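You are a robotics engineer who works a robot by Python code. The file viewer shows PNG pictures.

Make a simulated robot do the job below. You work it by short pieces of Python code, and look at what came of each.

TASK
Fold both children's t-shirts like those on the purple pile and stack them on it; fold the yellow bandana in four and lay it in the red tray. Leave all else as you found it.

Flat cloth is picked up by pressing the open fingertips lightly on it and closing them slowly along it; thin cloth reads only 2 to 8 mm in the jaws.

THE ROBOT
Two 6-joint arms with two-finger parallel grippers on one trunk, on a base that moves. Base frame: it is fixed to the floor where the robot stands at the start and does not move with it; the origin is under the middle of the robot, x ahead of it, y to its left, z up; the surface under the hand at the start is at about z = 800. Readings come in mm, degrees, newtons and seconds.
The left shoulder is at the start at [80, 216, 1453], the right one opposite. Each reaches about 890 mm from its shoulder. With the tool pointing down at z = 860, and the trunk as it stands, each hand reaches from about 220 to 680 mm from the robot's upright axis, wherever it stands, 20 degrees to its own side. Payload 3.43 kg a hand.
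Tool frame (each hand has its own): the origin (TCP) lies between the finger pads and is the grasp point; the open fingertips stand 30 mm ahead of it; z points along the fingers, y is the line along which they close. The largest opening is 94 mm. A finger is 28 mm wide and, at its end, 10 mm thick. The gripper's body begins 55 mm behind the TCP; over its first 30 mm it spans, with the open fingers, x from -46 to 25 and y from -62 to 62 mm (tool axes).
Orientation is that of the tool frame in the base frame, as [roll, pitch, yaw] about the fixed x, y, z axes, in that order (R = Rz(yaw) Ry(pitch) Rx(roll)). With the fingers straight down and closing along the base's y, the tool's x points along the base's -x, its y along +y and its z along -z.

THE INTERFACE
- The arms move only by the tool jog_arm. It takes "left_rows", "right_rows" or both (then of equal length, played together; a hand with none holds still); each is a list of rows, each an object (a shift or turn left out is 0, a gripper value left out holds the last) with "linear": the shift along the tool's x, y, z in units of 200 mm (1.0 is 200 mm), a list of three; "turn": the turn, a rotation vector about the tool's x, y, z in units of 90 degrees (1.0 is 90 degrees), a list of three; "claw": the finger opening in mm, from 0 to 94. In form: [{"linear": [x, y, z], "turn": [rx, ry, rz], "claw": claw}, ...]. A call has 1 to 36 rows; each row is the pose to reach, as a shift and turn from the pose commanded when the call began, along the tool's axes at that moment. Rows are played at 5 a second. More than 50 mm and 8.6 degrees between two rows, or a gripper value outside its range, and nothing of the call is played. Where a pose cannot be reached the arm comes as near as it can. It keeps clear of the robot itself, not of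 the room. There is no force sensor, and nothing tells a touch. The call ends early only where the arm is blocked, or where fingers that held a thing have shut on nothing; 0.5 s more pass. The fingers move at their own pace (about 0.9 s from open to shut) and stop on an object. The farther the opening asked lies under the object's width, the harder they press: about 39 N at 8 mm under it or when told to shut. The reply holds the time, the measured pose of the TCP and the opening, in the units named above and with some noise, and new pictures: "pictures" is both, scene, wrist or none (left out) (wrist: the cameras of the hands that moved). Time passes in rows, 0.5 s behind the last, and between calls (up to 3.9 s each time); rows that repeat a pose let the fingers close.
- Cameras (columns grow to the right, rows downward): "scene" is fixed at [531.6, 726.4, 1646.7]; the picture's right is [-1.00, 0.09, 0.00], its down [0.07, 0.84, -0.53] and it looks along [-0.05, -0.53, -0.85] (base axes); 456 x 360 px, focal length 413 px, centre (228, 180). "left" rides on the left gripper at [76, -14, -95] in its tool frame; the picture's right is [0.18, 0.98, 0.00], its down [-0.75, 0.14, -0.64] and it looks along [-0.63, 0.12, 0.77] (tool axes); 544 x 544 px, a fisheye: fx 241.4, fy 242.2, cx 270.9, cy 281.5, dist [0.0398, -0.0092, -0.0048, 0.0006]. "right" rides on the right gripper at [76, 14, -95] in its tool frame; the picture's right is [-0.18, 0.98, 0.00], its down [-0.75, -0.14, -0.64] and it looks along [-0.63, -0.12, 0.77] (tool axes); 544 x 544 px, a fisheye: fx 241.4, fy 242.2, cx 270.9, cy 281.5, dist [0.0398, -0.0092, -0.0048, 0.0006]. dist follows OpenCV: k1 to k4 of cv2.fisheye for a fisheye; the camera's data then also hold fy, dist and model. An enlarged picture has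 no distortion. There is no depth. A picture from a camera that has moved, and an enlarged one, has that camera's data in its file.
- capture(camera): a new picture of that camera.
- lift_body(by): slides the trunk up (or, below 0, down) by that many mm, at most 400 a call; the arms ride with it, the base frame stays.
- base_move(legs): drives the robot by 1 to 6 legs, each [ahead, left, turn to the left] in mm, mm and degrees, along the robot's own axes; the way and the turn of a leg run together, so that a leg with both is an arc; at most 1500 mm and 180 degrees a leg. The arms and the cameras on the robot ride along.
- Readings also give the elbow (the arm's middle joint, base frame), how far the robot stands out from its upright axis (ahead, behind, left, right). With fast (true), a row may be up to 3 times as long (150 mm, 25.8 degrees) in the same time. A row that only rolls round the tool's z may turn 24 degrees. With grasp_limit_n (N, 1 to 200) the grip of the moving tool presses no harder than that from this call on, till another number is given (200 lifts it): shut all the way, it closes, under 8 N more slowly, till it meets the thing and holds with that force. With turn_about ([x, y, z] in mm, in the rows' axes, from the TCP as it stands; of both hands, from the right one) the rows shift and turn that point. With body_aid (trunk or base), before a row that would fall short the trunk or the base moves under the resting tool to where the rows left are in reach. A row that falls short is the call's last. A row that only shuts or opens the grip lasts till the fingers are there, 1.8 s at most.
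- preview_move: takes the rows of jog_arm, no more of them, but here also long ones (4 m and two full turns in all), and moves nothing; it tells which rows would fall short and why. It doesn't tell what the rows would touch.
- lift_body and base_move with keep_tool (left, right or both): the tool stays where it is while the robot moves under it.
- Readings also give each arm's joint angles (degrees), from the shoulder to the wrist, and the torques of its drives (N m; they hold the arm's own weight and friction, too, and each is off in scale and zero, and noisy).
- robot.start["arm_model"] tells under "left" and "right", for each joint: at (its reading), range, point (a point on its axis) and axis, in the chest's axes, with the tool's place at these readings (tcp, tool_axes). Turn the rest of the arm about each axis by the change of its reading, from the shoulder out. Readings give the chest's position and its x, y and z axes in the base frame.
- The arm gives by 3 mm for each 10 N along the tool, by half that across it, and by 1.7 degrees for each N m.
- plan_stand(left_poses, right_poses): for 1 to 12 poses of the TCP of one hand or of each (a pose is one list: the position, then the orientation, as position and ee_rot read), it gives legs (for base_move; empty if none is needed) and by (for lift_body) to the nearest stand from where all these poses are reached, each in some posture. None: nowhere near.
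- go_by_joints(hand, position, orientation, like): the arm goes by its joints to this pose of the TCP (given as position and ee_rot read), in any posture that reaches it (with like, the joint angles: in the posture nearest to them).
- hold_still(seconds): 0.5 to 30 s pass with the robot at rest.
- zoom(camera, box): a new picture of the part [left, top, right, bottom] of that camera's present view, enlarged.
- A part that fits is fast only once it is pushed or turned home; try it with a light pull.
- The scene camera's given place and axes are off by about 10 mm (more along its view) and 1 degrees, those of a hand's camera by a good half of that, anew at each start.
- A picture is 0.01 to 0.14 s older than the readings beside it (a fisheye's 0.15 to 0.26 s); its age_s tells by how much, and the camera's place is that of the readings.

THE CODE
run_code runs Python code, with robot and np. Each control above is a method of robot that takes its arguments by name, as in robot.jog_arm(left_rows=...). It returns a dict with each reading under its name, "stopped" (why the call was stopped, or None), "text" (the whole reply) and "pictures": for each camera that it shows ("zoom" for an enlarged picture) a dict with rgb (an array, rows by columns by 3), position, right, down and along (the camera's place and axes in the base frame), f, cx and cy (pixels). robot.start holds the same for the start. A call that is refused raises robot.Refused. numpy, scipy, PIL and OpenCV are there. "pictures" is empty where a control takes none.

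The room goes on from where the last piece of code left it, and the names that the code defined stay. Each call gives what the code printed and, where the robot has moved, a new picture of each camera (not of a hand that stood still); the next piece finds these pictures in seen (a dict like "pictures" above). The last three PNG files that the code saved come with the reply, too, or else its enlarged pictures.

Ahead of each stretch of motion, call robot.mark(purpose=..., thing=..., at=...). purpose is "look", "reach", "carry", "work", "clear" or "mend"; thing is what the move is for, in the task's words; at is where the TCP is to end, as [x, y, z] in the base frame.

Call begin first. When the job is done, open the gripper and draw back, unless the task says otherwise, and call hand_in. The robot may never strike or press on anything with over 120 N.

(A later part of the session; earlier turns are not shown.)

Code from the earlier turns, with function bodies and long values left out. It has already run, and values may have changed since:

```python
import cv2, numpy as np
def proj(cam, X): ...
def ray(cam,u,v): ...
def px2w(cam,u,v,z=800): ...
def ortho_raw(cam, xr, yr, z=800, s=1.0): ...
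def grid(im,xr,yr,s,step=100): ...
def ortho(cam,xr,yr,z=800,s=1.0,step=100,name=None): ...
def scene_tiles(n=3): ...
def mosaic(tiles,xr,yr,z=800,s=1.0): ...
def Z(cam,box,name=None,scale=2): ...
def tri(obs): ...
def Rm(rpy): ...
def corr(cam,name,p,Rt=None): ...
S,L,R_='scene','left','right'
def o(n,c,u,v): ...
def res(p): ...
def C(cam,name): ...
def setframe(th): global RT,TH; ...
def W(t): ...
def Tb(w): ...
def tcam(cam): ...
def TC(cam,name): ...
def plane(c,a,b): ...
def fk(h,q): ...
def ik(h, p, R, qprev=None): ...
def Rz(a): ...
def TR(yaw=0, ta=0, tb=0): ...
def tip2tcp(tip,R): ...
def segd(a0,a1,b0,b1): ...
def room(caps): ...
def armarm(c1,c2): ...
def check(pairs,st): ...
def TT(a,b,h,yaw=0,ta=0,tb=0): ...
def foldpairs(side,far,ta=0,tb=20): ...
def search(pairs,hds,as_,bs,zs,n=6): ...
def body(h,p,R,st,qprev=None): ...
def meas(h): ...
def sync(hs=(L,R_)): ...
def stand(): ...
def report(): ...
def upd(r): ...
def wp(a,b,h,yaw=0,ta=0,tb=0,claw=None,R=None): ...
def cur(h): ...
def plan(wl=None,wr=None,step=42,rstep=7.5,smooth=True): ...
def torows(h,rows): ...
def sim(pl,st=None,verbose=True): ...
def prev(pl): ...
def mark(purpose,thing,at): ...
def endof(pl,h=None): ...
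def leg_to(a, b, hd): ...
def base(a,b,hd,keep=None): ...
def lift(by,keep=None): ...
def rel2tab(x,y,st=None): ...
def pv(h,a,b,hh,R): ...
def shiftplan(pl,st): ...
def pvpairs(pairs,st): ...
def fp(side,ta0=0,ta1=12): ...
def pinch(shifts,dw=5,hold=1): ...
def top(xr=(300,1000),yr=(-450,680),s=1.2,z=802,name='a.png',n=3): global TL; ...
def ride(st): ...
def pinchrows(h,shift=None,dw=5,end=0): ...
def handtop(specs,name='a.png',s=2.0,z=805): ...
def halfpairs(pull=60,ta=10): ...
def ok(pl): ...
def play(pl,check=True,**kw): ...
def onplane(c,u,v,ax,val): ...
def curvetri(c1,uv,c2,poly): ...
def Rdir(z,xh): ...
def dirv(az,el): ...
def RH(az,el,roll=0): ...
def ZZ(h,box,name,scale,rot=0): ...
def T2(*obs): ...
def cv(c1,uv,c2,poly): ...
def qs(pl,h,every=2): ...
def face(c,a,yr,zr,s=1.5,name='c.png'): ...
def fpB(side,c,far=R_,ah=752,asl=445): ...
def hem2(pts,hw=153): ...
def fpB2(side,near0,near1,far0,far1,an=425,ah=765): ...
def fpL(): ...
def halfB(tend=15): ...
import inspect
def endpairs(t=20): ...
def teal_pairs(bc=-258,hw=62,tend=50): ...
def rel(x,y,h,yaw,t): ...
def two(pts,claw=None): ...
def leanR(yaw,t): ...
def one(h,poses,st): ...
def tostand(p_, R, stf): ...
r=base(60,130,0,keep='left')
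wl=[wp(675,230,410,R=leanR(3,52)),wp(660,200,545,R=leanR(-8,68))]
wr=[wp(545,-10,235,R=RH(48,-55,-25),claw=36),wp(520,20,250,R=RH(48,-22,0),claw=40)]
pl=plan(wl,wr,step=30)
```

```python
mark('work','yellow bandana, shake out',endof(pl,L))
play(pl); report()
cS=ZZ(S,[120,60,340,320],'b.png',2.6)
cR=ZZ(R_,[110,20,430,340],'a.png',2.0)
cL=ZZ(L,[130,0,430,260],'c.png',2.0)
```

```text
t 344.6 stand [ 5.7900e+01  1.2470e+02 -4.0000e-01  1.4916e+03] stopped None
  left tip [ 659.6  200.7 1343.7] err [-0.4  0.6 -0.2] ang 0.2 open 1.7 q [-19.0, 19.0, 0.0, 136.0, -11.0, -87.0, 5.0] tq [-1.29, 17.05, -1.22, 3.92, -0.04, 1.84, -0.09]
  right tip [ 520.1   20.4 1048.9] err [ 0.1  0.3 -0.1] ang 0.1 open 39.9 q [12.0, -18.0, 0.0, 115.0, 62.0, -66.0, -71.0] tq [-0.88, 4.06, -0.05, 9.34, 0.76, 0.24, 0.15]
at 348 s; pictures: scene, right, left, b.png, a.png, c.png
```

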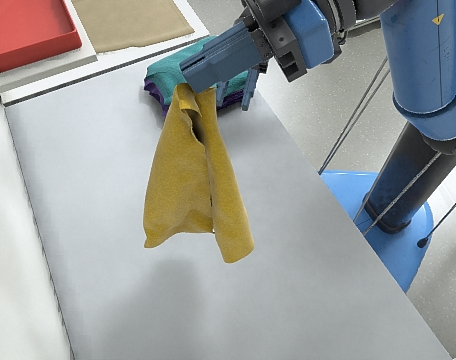

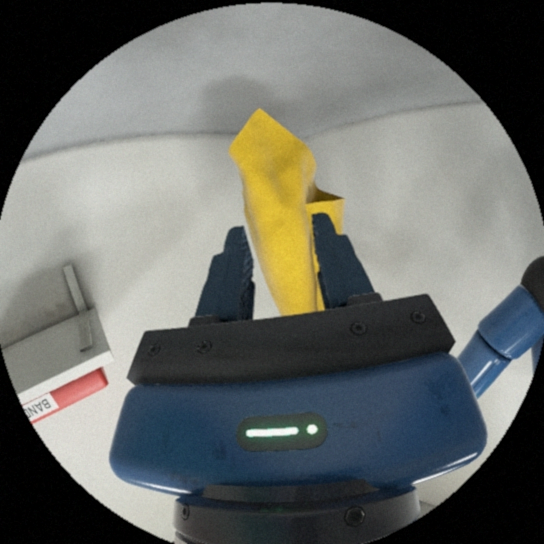

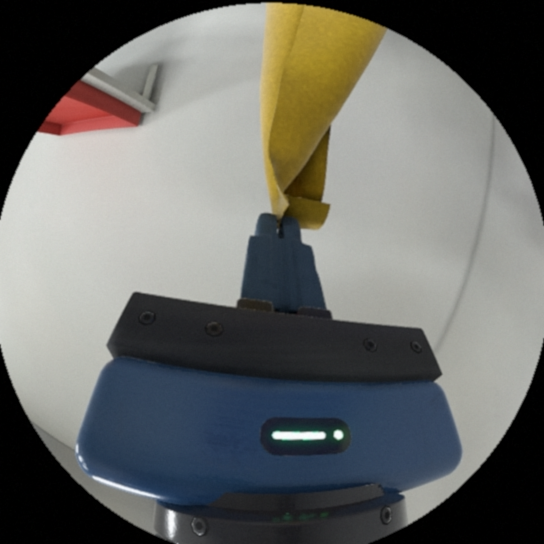

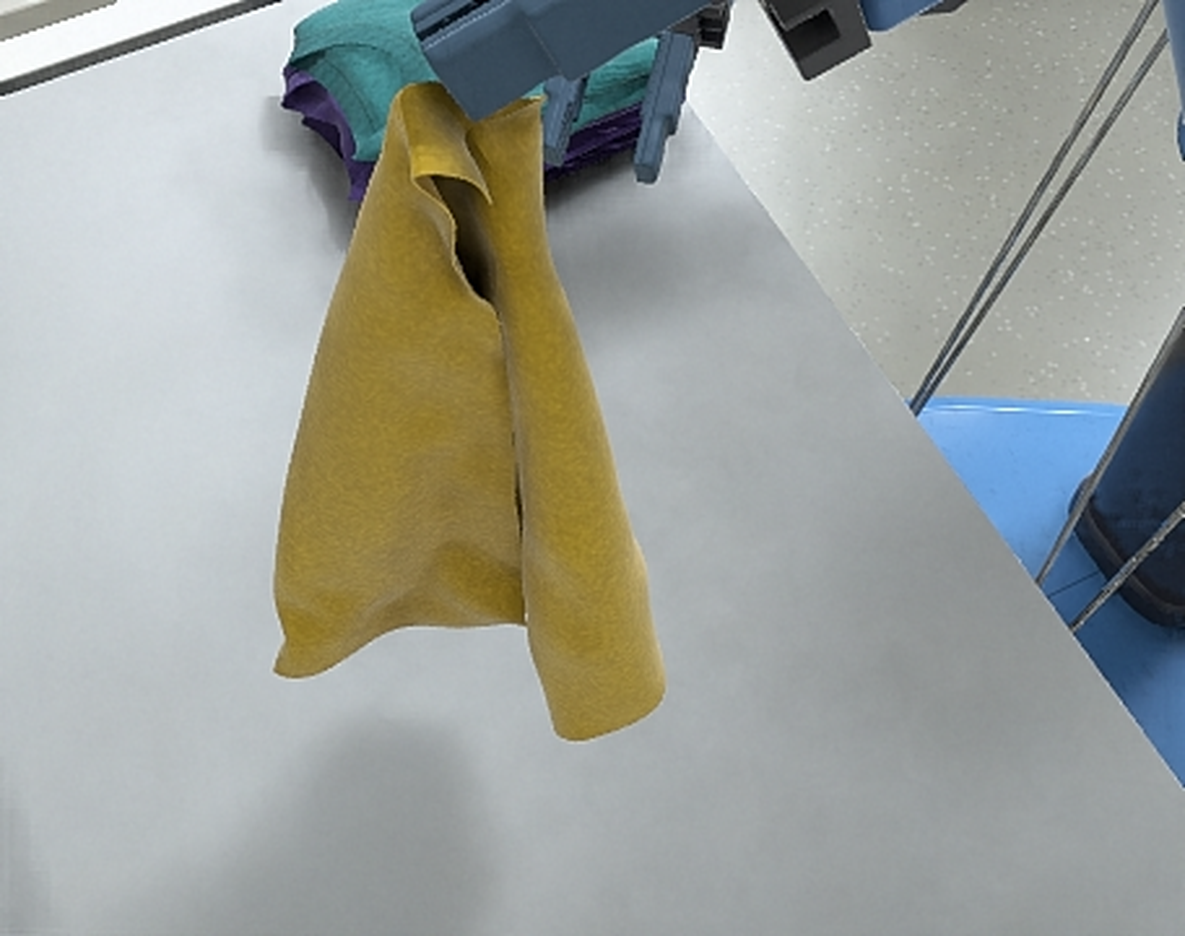

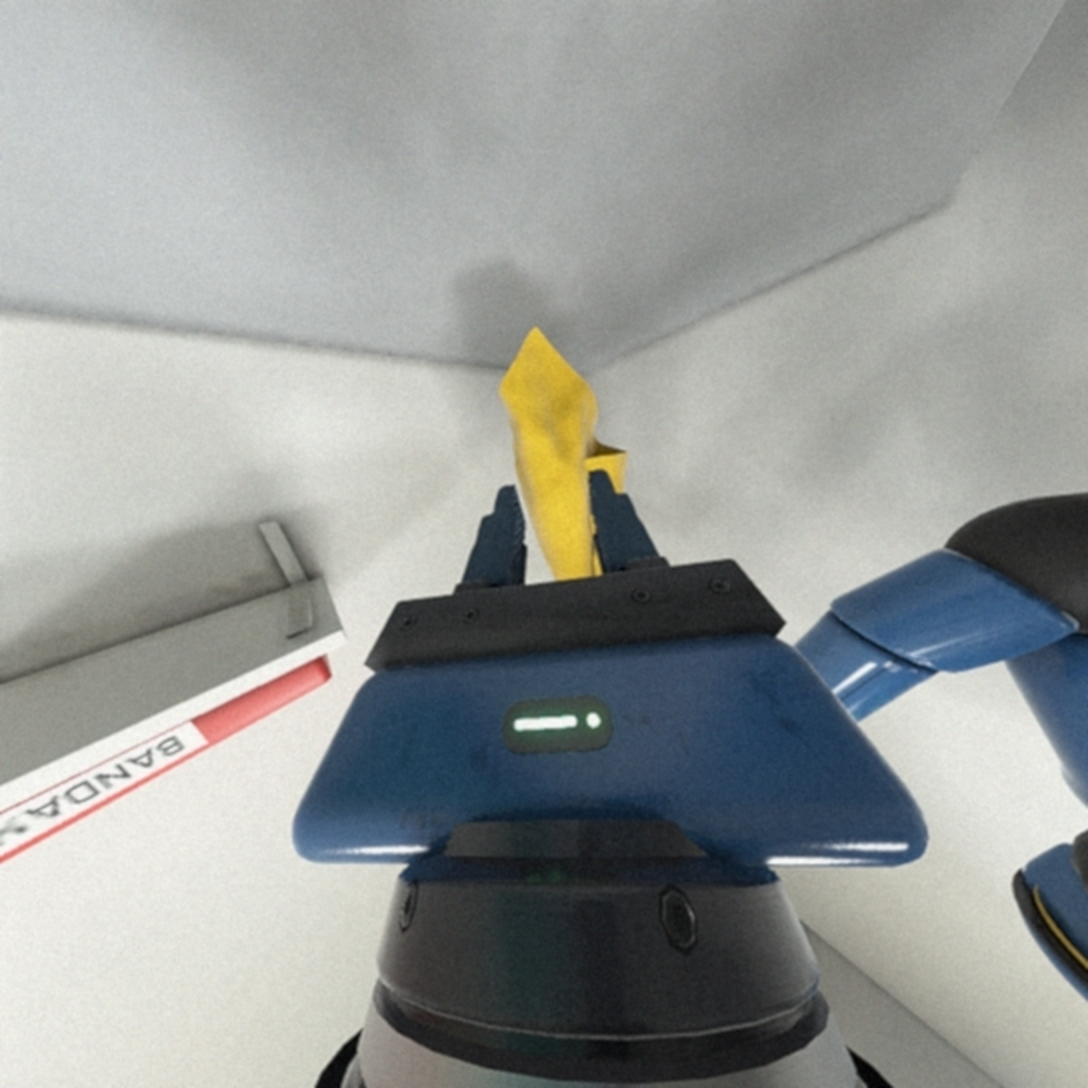

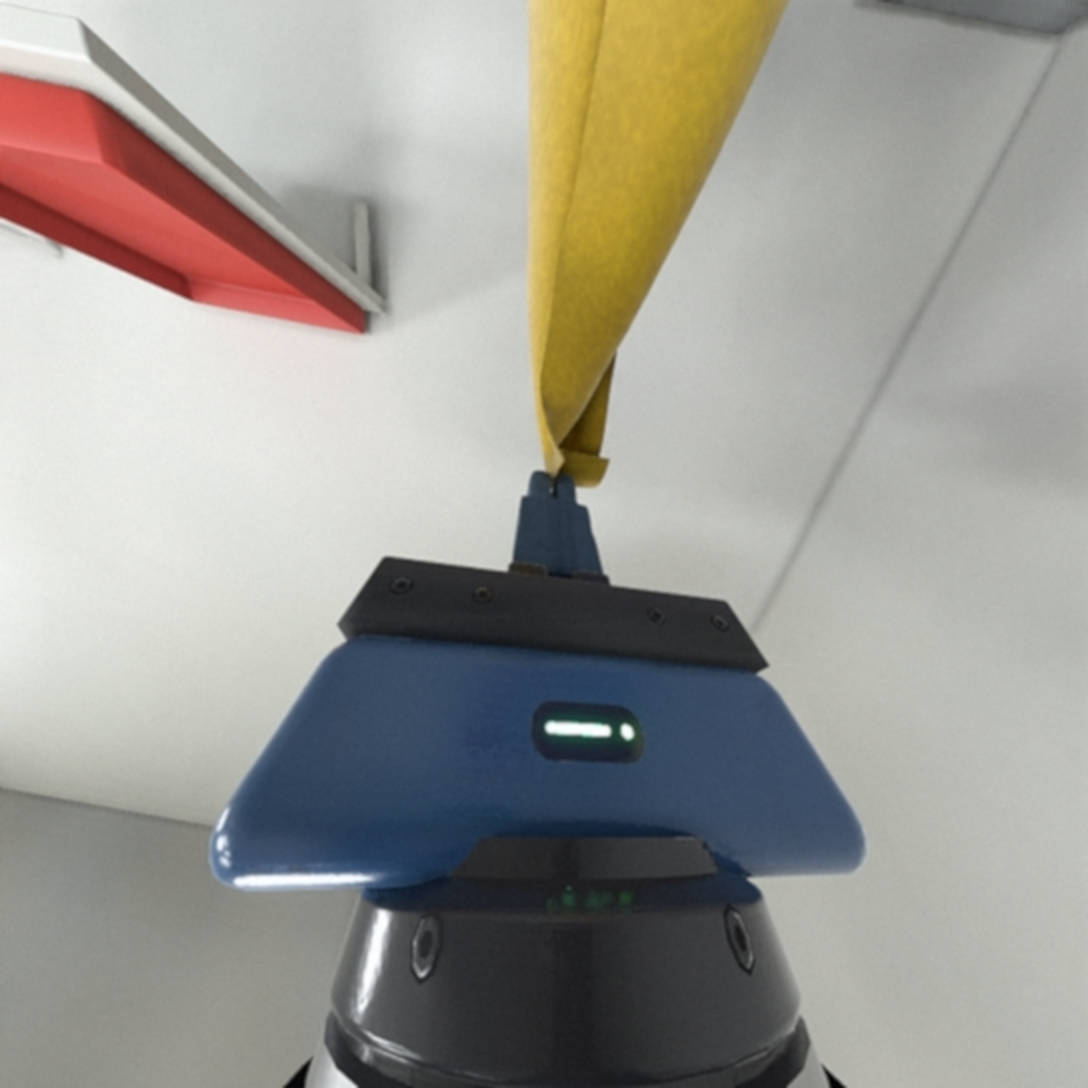

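```python
cS=ZZ(S,[135,160,270,275],'b.png',2.6)
cR=ZZ(R_,[210,95,370,265],'a.png',2.0)
cL=ZZ(L,[230,0,400,120],'c.png',2.0)
```

```text
at 349 s; pictures: b.png, a.png, c.png
```

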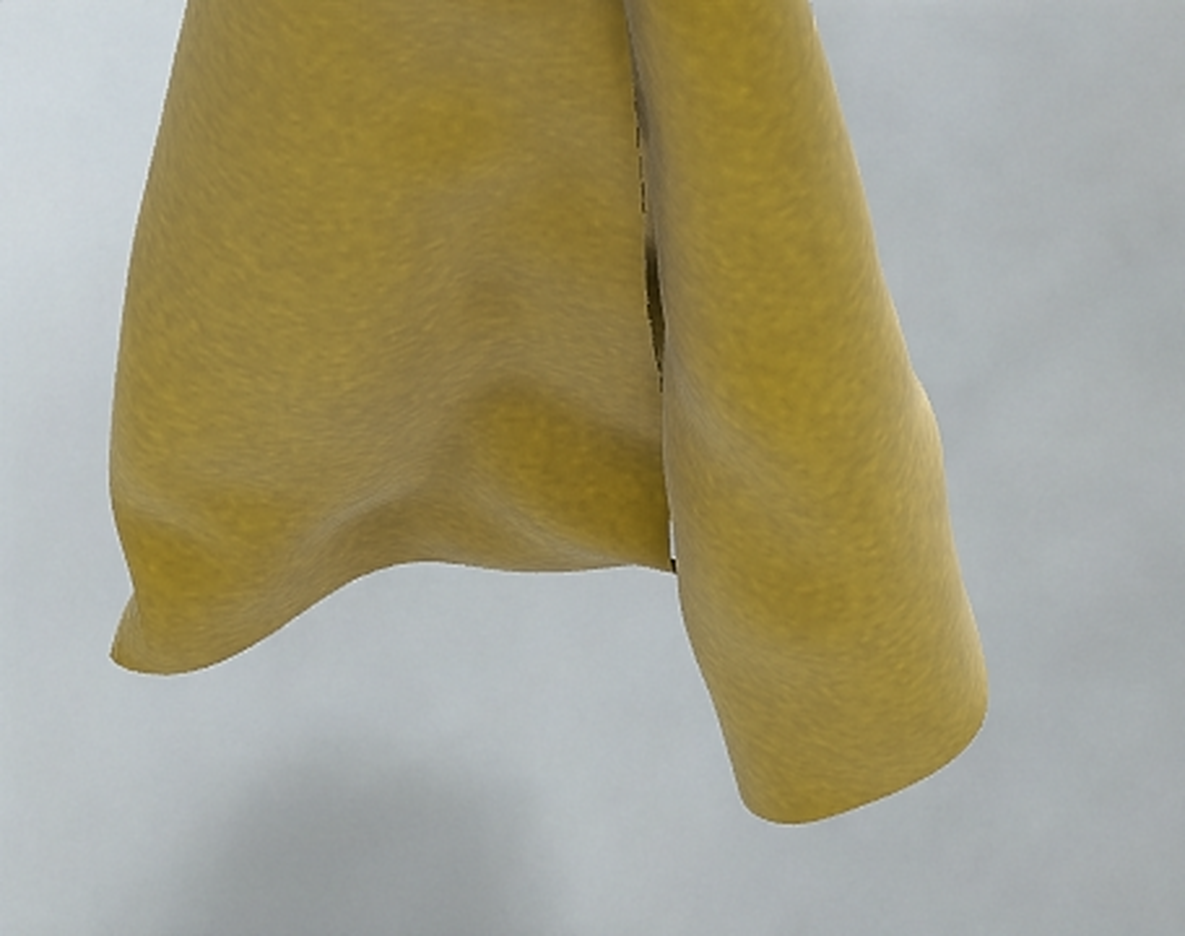

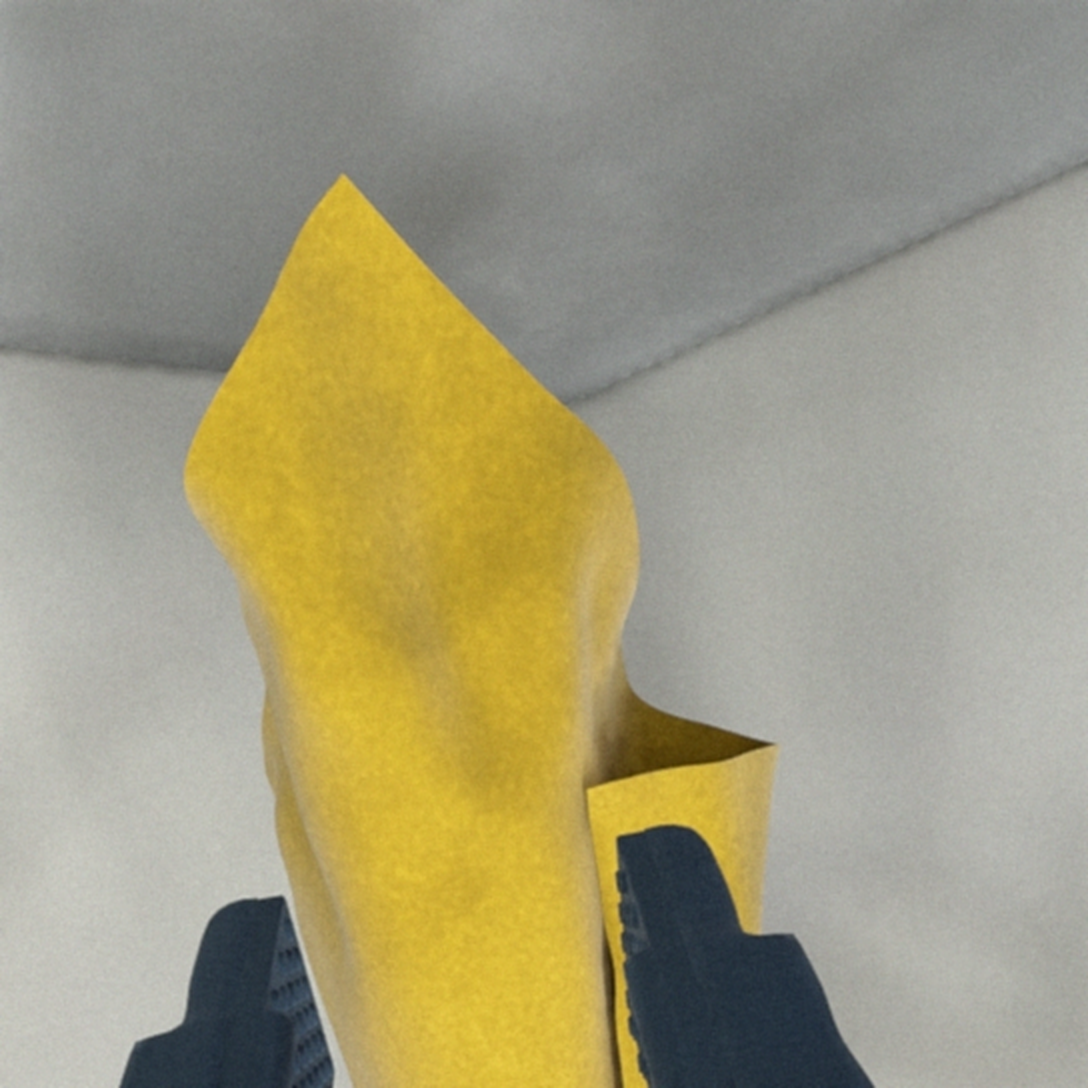

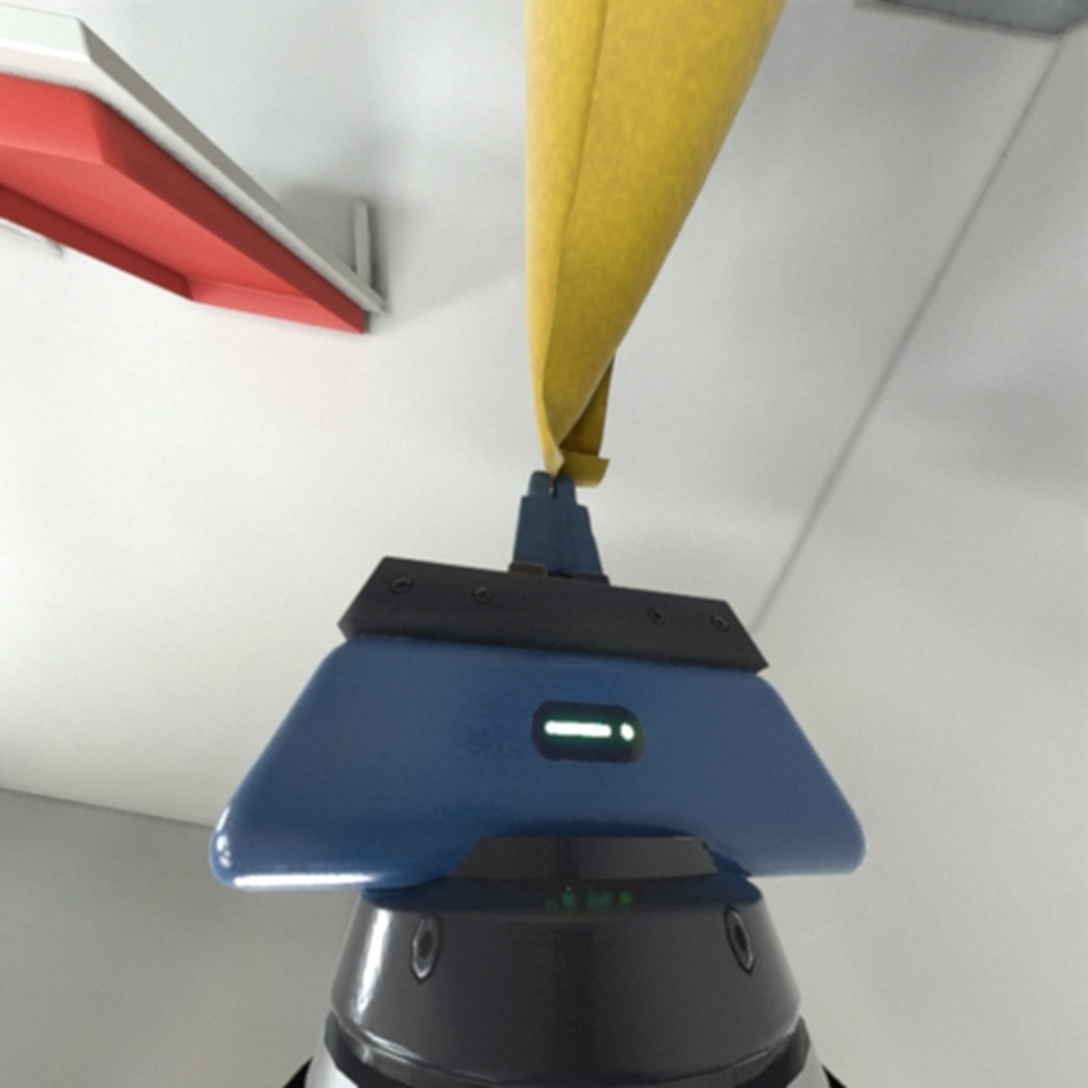

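```python
print('far fold',T2((cS,112,655),(cR,185,470)))
for uv in ((985,720),(900,795),(790,825),(740,795)): print('near fold',uv,T2((cS,*uv),(cR,775,745)))
print('Ca via left edge',cv(cR,(587,790),cL,[(565,250),(590,100),(605,0),(640,-250),(700,-650),(800,-1300),(1000,-2600),(1500,-6000)]))
G=cur(L)[0]
for nm,c,uv in (('Ca',cR,(587,790)),('fold',cR,(775,745)),('diag',cR,(342,174)),('Cb',cS,(674,572))):
    d=ray(c,uv[0]/c['k'],uv[1]/c['k']); d=d/np.linalg.norm(d)
    print(nm,c['position'].round(),[( (c['position']+t*d).round().tolist(), round(np.linalg.norm(c['position']+t*d-G))) for t in ((270,300,330,360,390) if c is cR else (620,660,700,740,780))])
```

```text
far fold (array([756.7, 152.4, 922.2]), array([13.1, 13.1]))
near fold (985, 720) (array([ 619.9,  280.6, 1030.4]), array([1.1, 1.1]))
near fold (900, 795) (array([ 634.5,  290.5, 1030.4]), array([6.8, 6.8]))
near fold (790, 825) (array([ 647. ,  291.7, 1030.9]), array([17.1, 17.1]))
near fold (740, 795) (array([ 648.7,  284.8, 1031.3]), array([22., 22.]))
Ca via left edge (array([ 629.9,  190.5, 1032.8]), np.float64(0.0))
Ca [ 415.  -86. 1026.] [([581.0, 127.0, 1031.0], 331), ([599.0, 151.0, 1032.0], 322), ([617.0, 174.0, 1032.0], 316), ([636.0, 198.0, 1033.0], 312), ([654.0, 222.0, 1034.0], 311)]
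fold [ 415.  -86. 1026.] [([547.0, 149.0, 1029.0], 338), ([562.0, 175.0, 1029.0], 331), ([577.0, 201.0, 1029.0], 325), ([591.0, 228.0, 1030.0], 323), ([606.0, 254.0, 1030.0], 323)]
diag [ 415.  -86. 1026.] [([590.0, 90.0, 921.0], 443), ([609.0, 110.0, 909.0], 447), ([629.0, 130.0, 897.0], 454), ([648.0, 149.0, 885.0], 462), ([667.0, 169.0, 873.0], 472)]
Cb [ 759.  483. 1639.] [([666.0, 245.0, 1074.0], 273), ([660.0, 229.0, 1038.0], 307), ([654.0, 214.0, 1002.0], 343), ([648.0, 199.0, 965.0], 379), ([642.0, 183.0, 929.0], 416)]
at 349 s; pictures: none, as the robot has not moved
```

```python
wl=[wp(610,110,470,R=leanR(-8,60)),wp(605,115,410,R=leanR(-8,55)),wp(620,195,305,R=leanR(-8,47)),wp(635,290,195,R=leanR(-8,38))]
wr=[wp(450,-55,240,R=RH(40,-40,0)),wp(430,-65,215,R=RH(35,-55,0)),wp(430,-55,190,R=RH(30,-62,0)),wp(440,-30,170,R=RH(25,-68,0),claw=32)]
pl=plan(wl,wr,step=[30,20,28,28]); sim(pl)
mark('work','yellow bandana, lay out',endof(pl,L))
play(pl); report()
cS=ZZ(S,[120,120,340,330],'b.png',2.6)
cR=ZZ(R_,[180,100,500,380],'a.png',2.0)
```

```text
20 rows {'reach': (11.9, 'left', 0, 'j4'), 'room': (221, 'left', 6, 'shelf/6'), 'arms': (191, 9), 'dq': (4.7, 'right', 8)}
right hand would fall short: row 4, 5, 6, 7, 8 (row 4: the arm would meet the robot's body; short by 16.0 mm and 4.0 degrees; another posture of the arm reaches the last pose; with body_aid the robot looks for a place from which the rows are in reach)
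Traceback (most recent call last):
  File "code144", line 5, in <module>
    play(pl); report()
    ~~~~^^^^
  File "code42", line 12, in play
    if check and not ok(part): raise Exception('preview fails')
                               ^^^^^^^^^^^^^^^^^^^^^^^^^^^^^^^^
Exception: preview fails
at 349 s; pictures: scene
```

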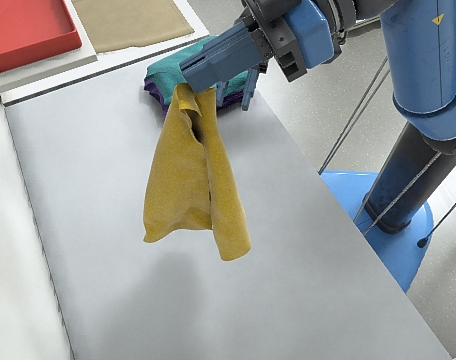

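```python
wr=[wp(505,-50,240,R=RH(36,-44,0)),wp(490,-65,215,R=RH(30,-57,0)),wp(480,-55,190,R=RH(25,-64,0)),wp(470,-30,170,R=RH(20,-70,0),claw=32)]
pl=plan(wl,wr,step=[30,20,28,28]); sim(pl)
mark('work','yellow bandana, lay out',endof(pl,L))
play(pl); report()
cS=ZZ(S,[120,120,340,330],'b.png',2.6)
cR=ZZ(R_,[180,100,500,380],'a.png',2.0)
```

```text
20 rows {'reach': (11.9, 'left', 0, 'j4'), 'room': (207, 'right', 0, 'shelf/4'), 'arms': (171, 8), 'dq': (5.8, 'right', 4)}
t 353.9 stand [ 5.7700e+01  1.2470e+02 -4.0000e-01  1.4916e+03] stopped None
  left tip [635.2 290.5 994.1] err [ 0.   0.7 -0. ] ang 0.4 open 1.7 q [-4.0, 0.0, 0.0, 106.0, 3.0, -67.0, -4.0] tq [-1.73, 12.76, -1.2, 5.97, 0.07, 1.08, -0.11]
  right tip [469.5 -29.5 969. ] err [-0.4  0.6  0. ] ang 0.2 open 33.0 q [-8.0, -14.0, 0.0, 122.0, 4.0, -88.0, -12.0] tq [-0.01, 4.67, -0.04, 9.58, 0.29, 0.34, 0.17]
at 354 s; pictures: scene, right, left, b.png, a.png
```

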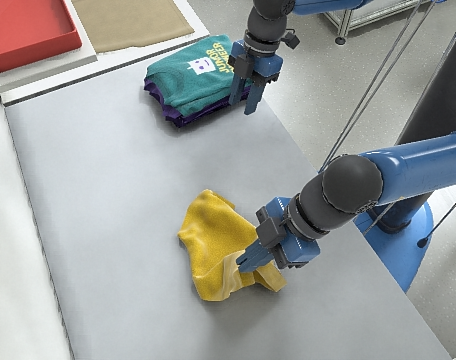

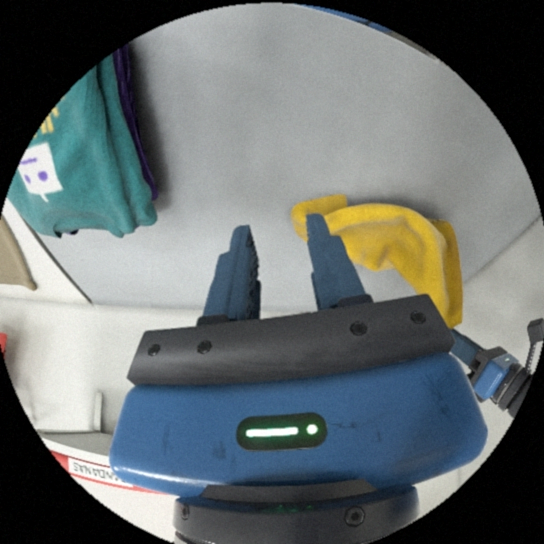

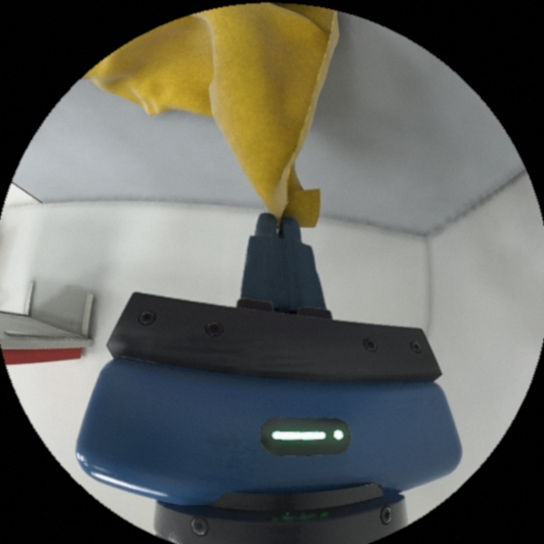

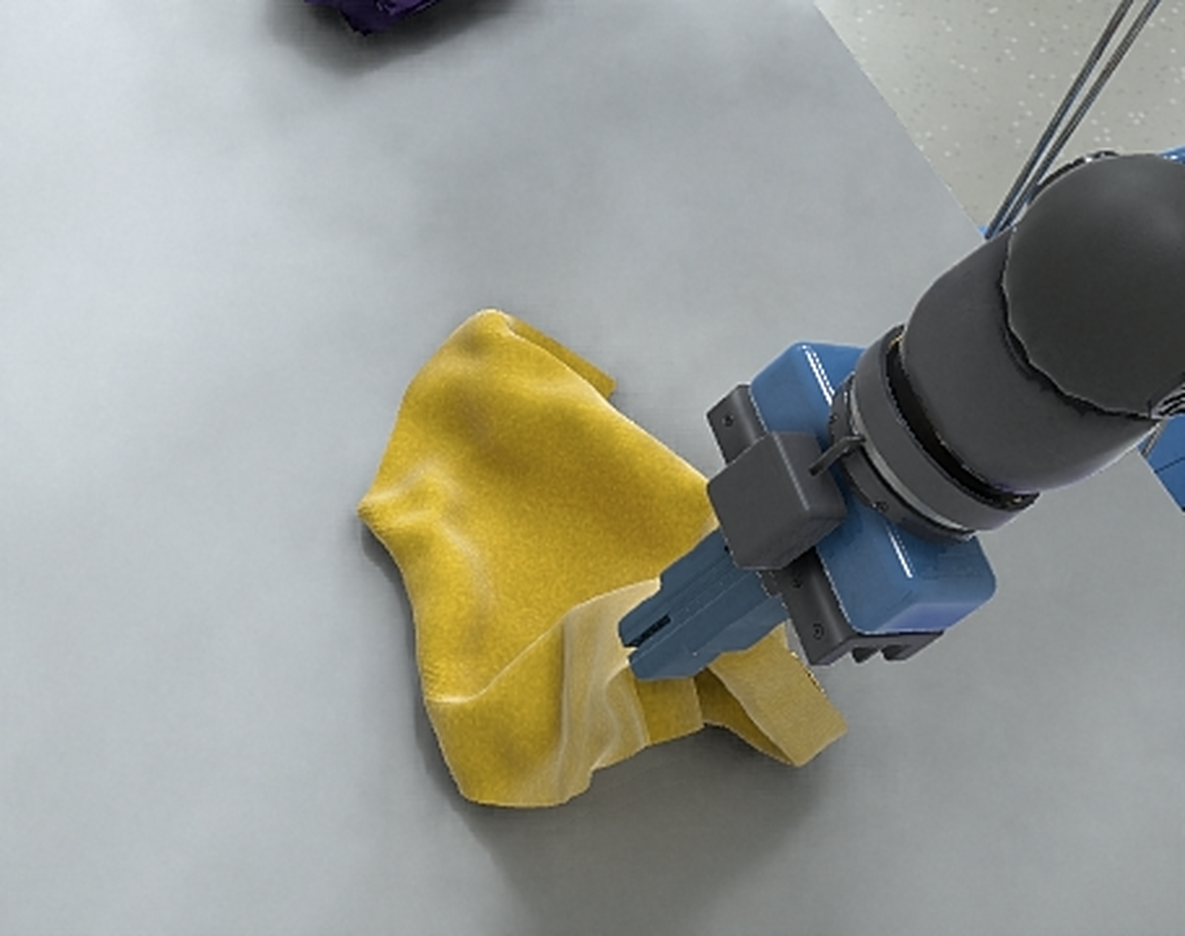

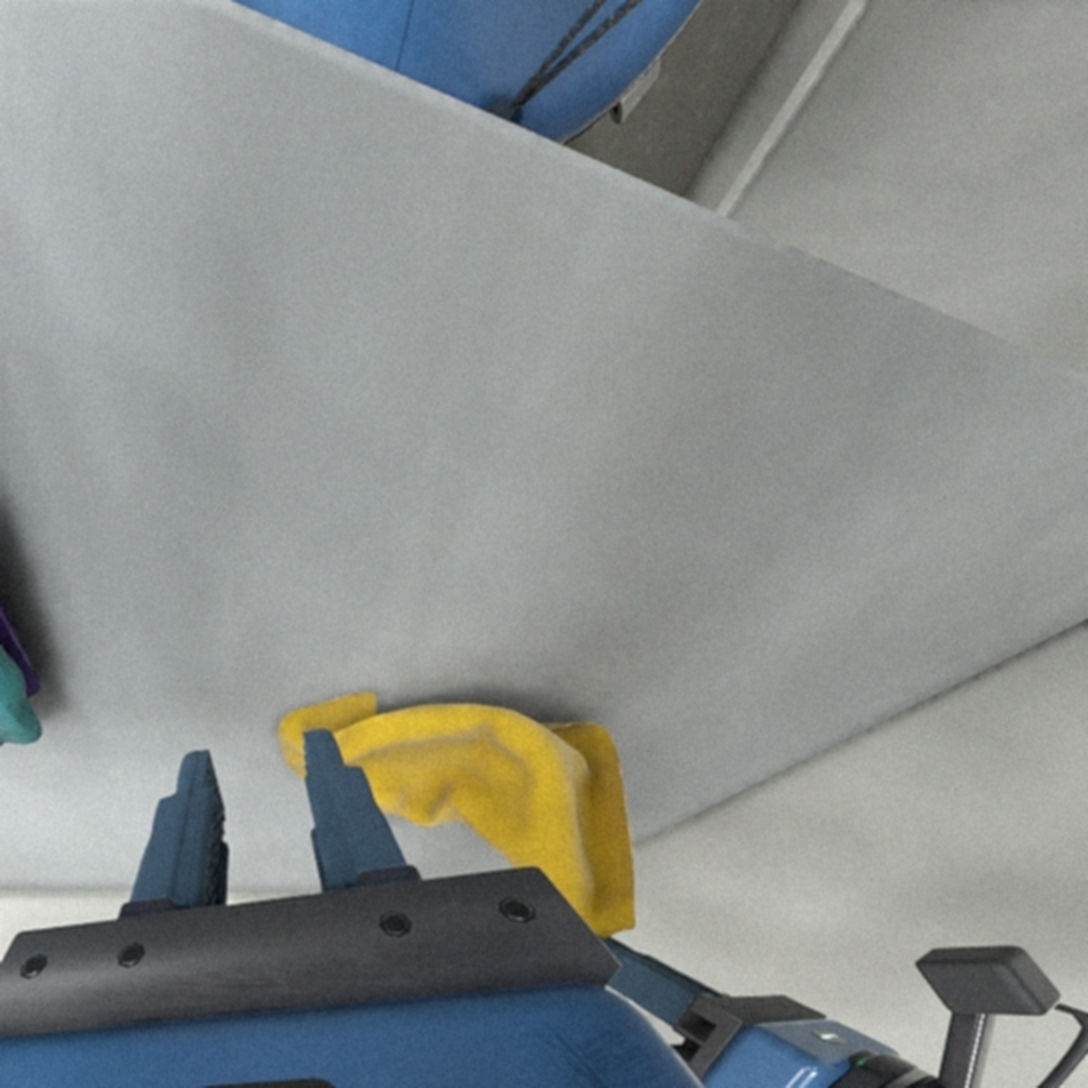

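```python
cS=ZZ(S,[215,235,300,310],'b.png',2.6)
cR=ZZ(R_,[385,185,485,345],'a.png',2.0)
cL=ZZ(L,[200,0,400,240],'c.png',2.0)
```

```text
at 354 s; pictures: b.png, a.png, c.png
```

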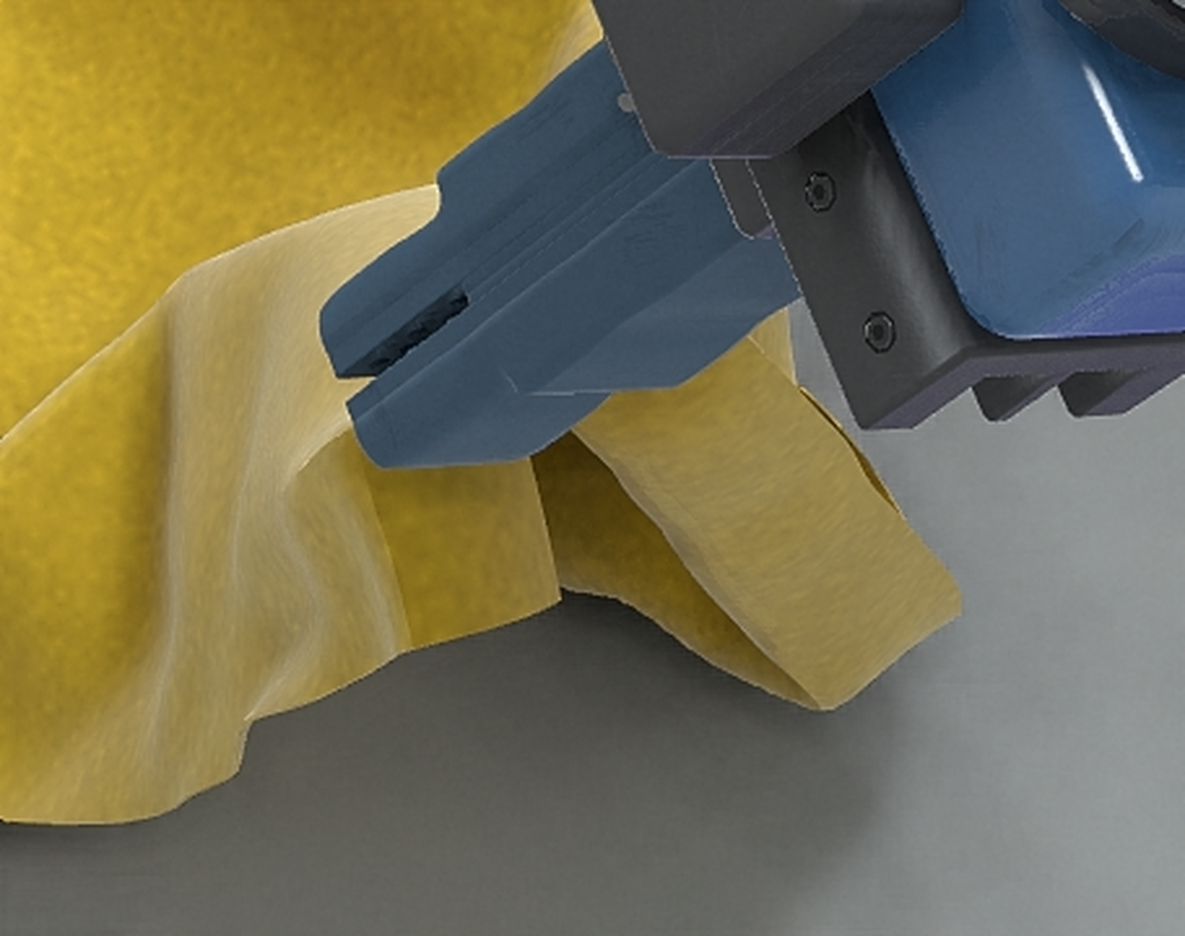

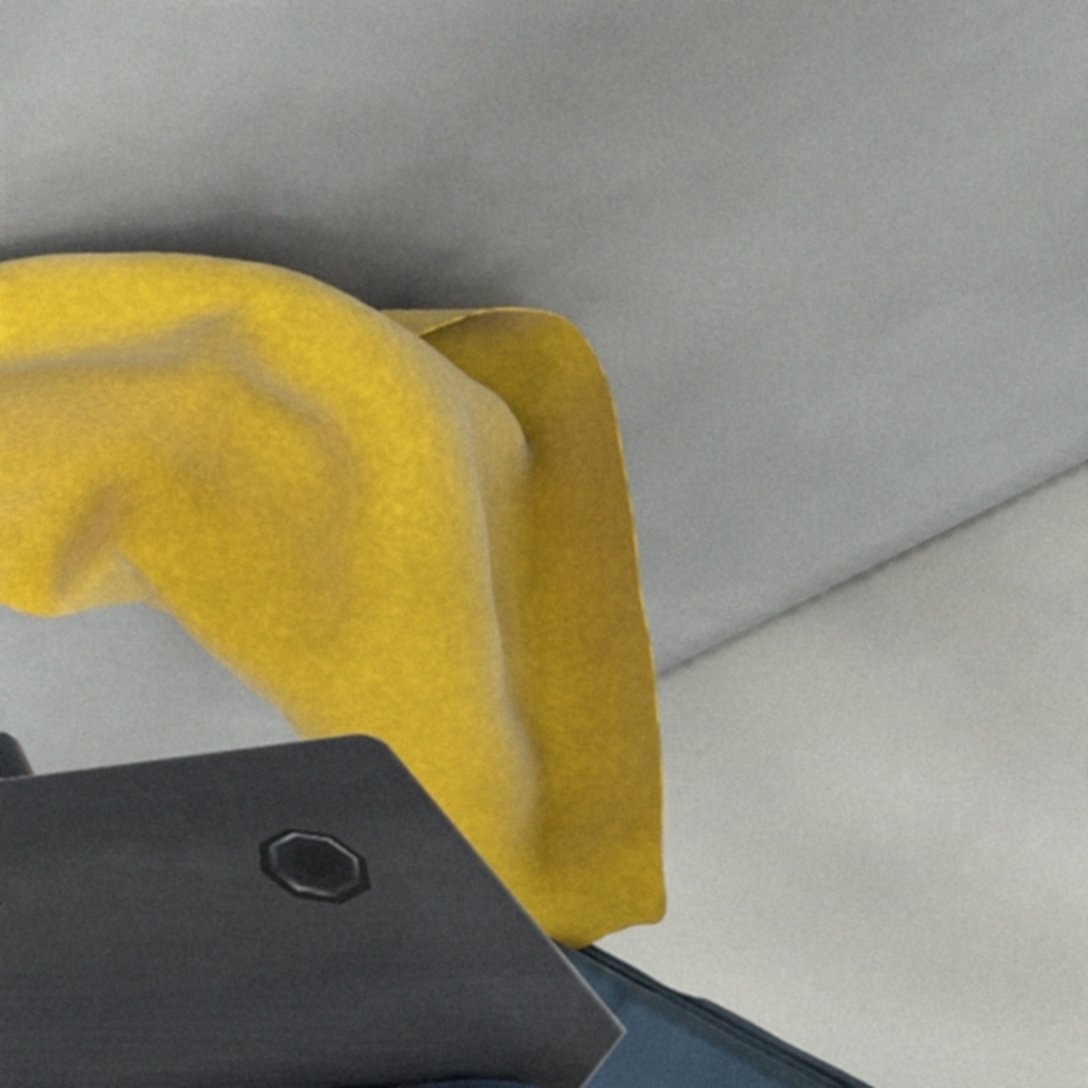

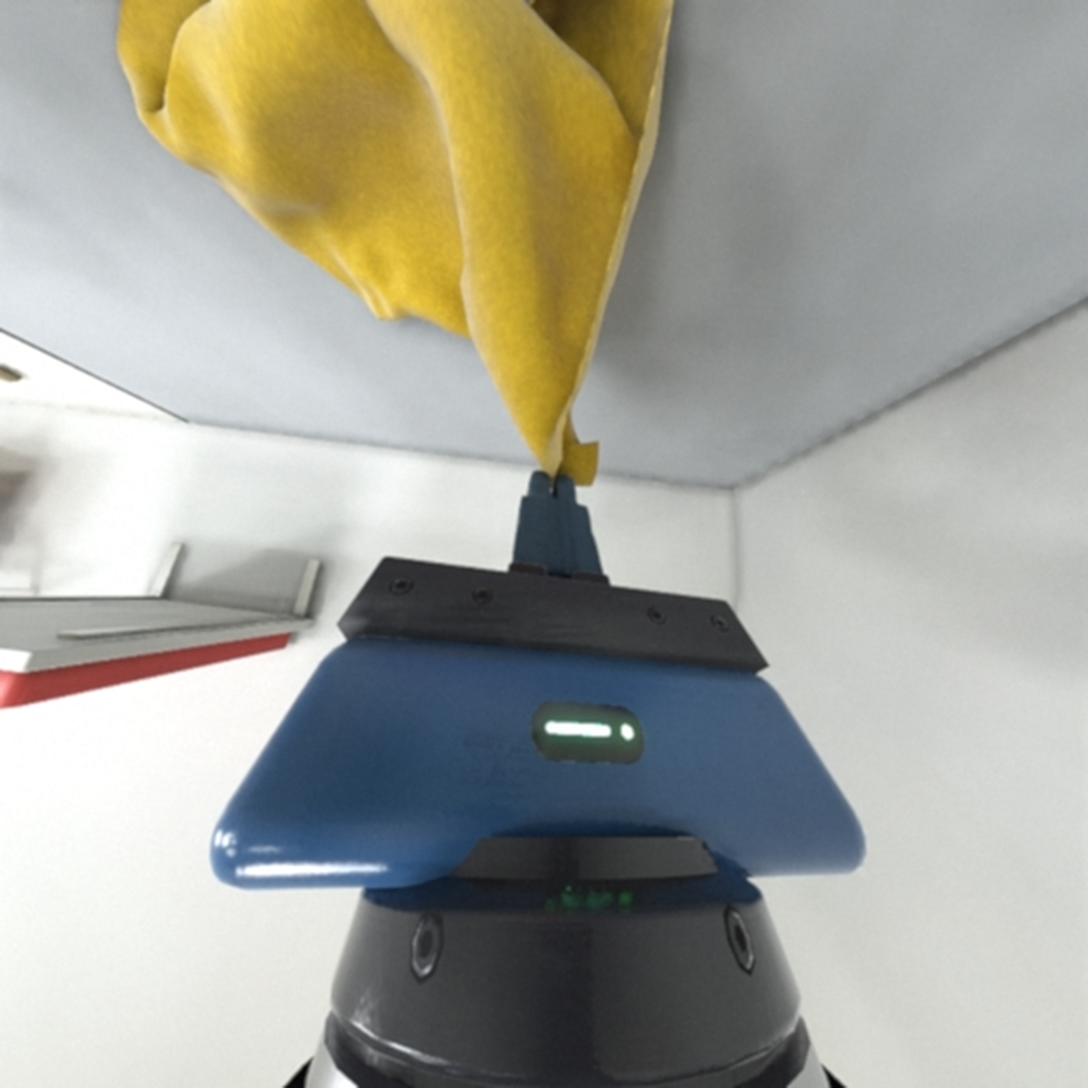

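```python
pl=plan([wp(665,370,115,R=leanR(0,33)),wp(700,450,60,R=leanR(10,28))],None,step=25); sim(pl)
mark('work','yellow bandana, lay out',endof(pl,L))
play(pl); report()
cS=ZZ(S,[150,170,340,360],'b.png',2.6)
cR=ZZ(R_,[280,170,480,330],'a.png',2.0)
cL=ZZ(L,[20,20,340,300],'c.png',2.0)
```

```text
10 rows {'reach': (25.5, 'right', 0, 'j4'), 'room': (139, 'left', 9, 'table/3'), 'arms': (262, 0), 'dq': (5.9, 'left', 9)}
t 356.6 stand [ 5.7800e+01  1.2490e+02 -4.0000e-01  1.4916e+03] stopped None
  left tip [700.7 450.3 859.1] err [0.6 0.4 0.1] ang 0.2 open 1.7 q [12.0, 20.0, 0.0, 60.0, 1.0, -51.0, -2.0] tq [-1.33, 20.88, -1.18, 5.69, 0.09, 0.76, -0.15]
  right tip [469.6 -29.4 969.1] err [-0.3  0.6  0.1] ang 0.2 open 33.0 q [-8.0, -14.0, 0.0, 122.0, 4.0, -88.0, -12.0] tq [-0.42, 5.06, 0.15, 9.25, 0.22, 0.34, 0.15]
at 357 s; pictures: scene, left, b.png, a.png, c.png
```

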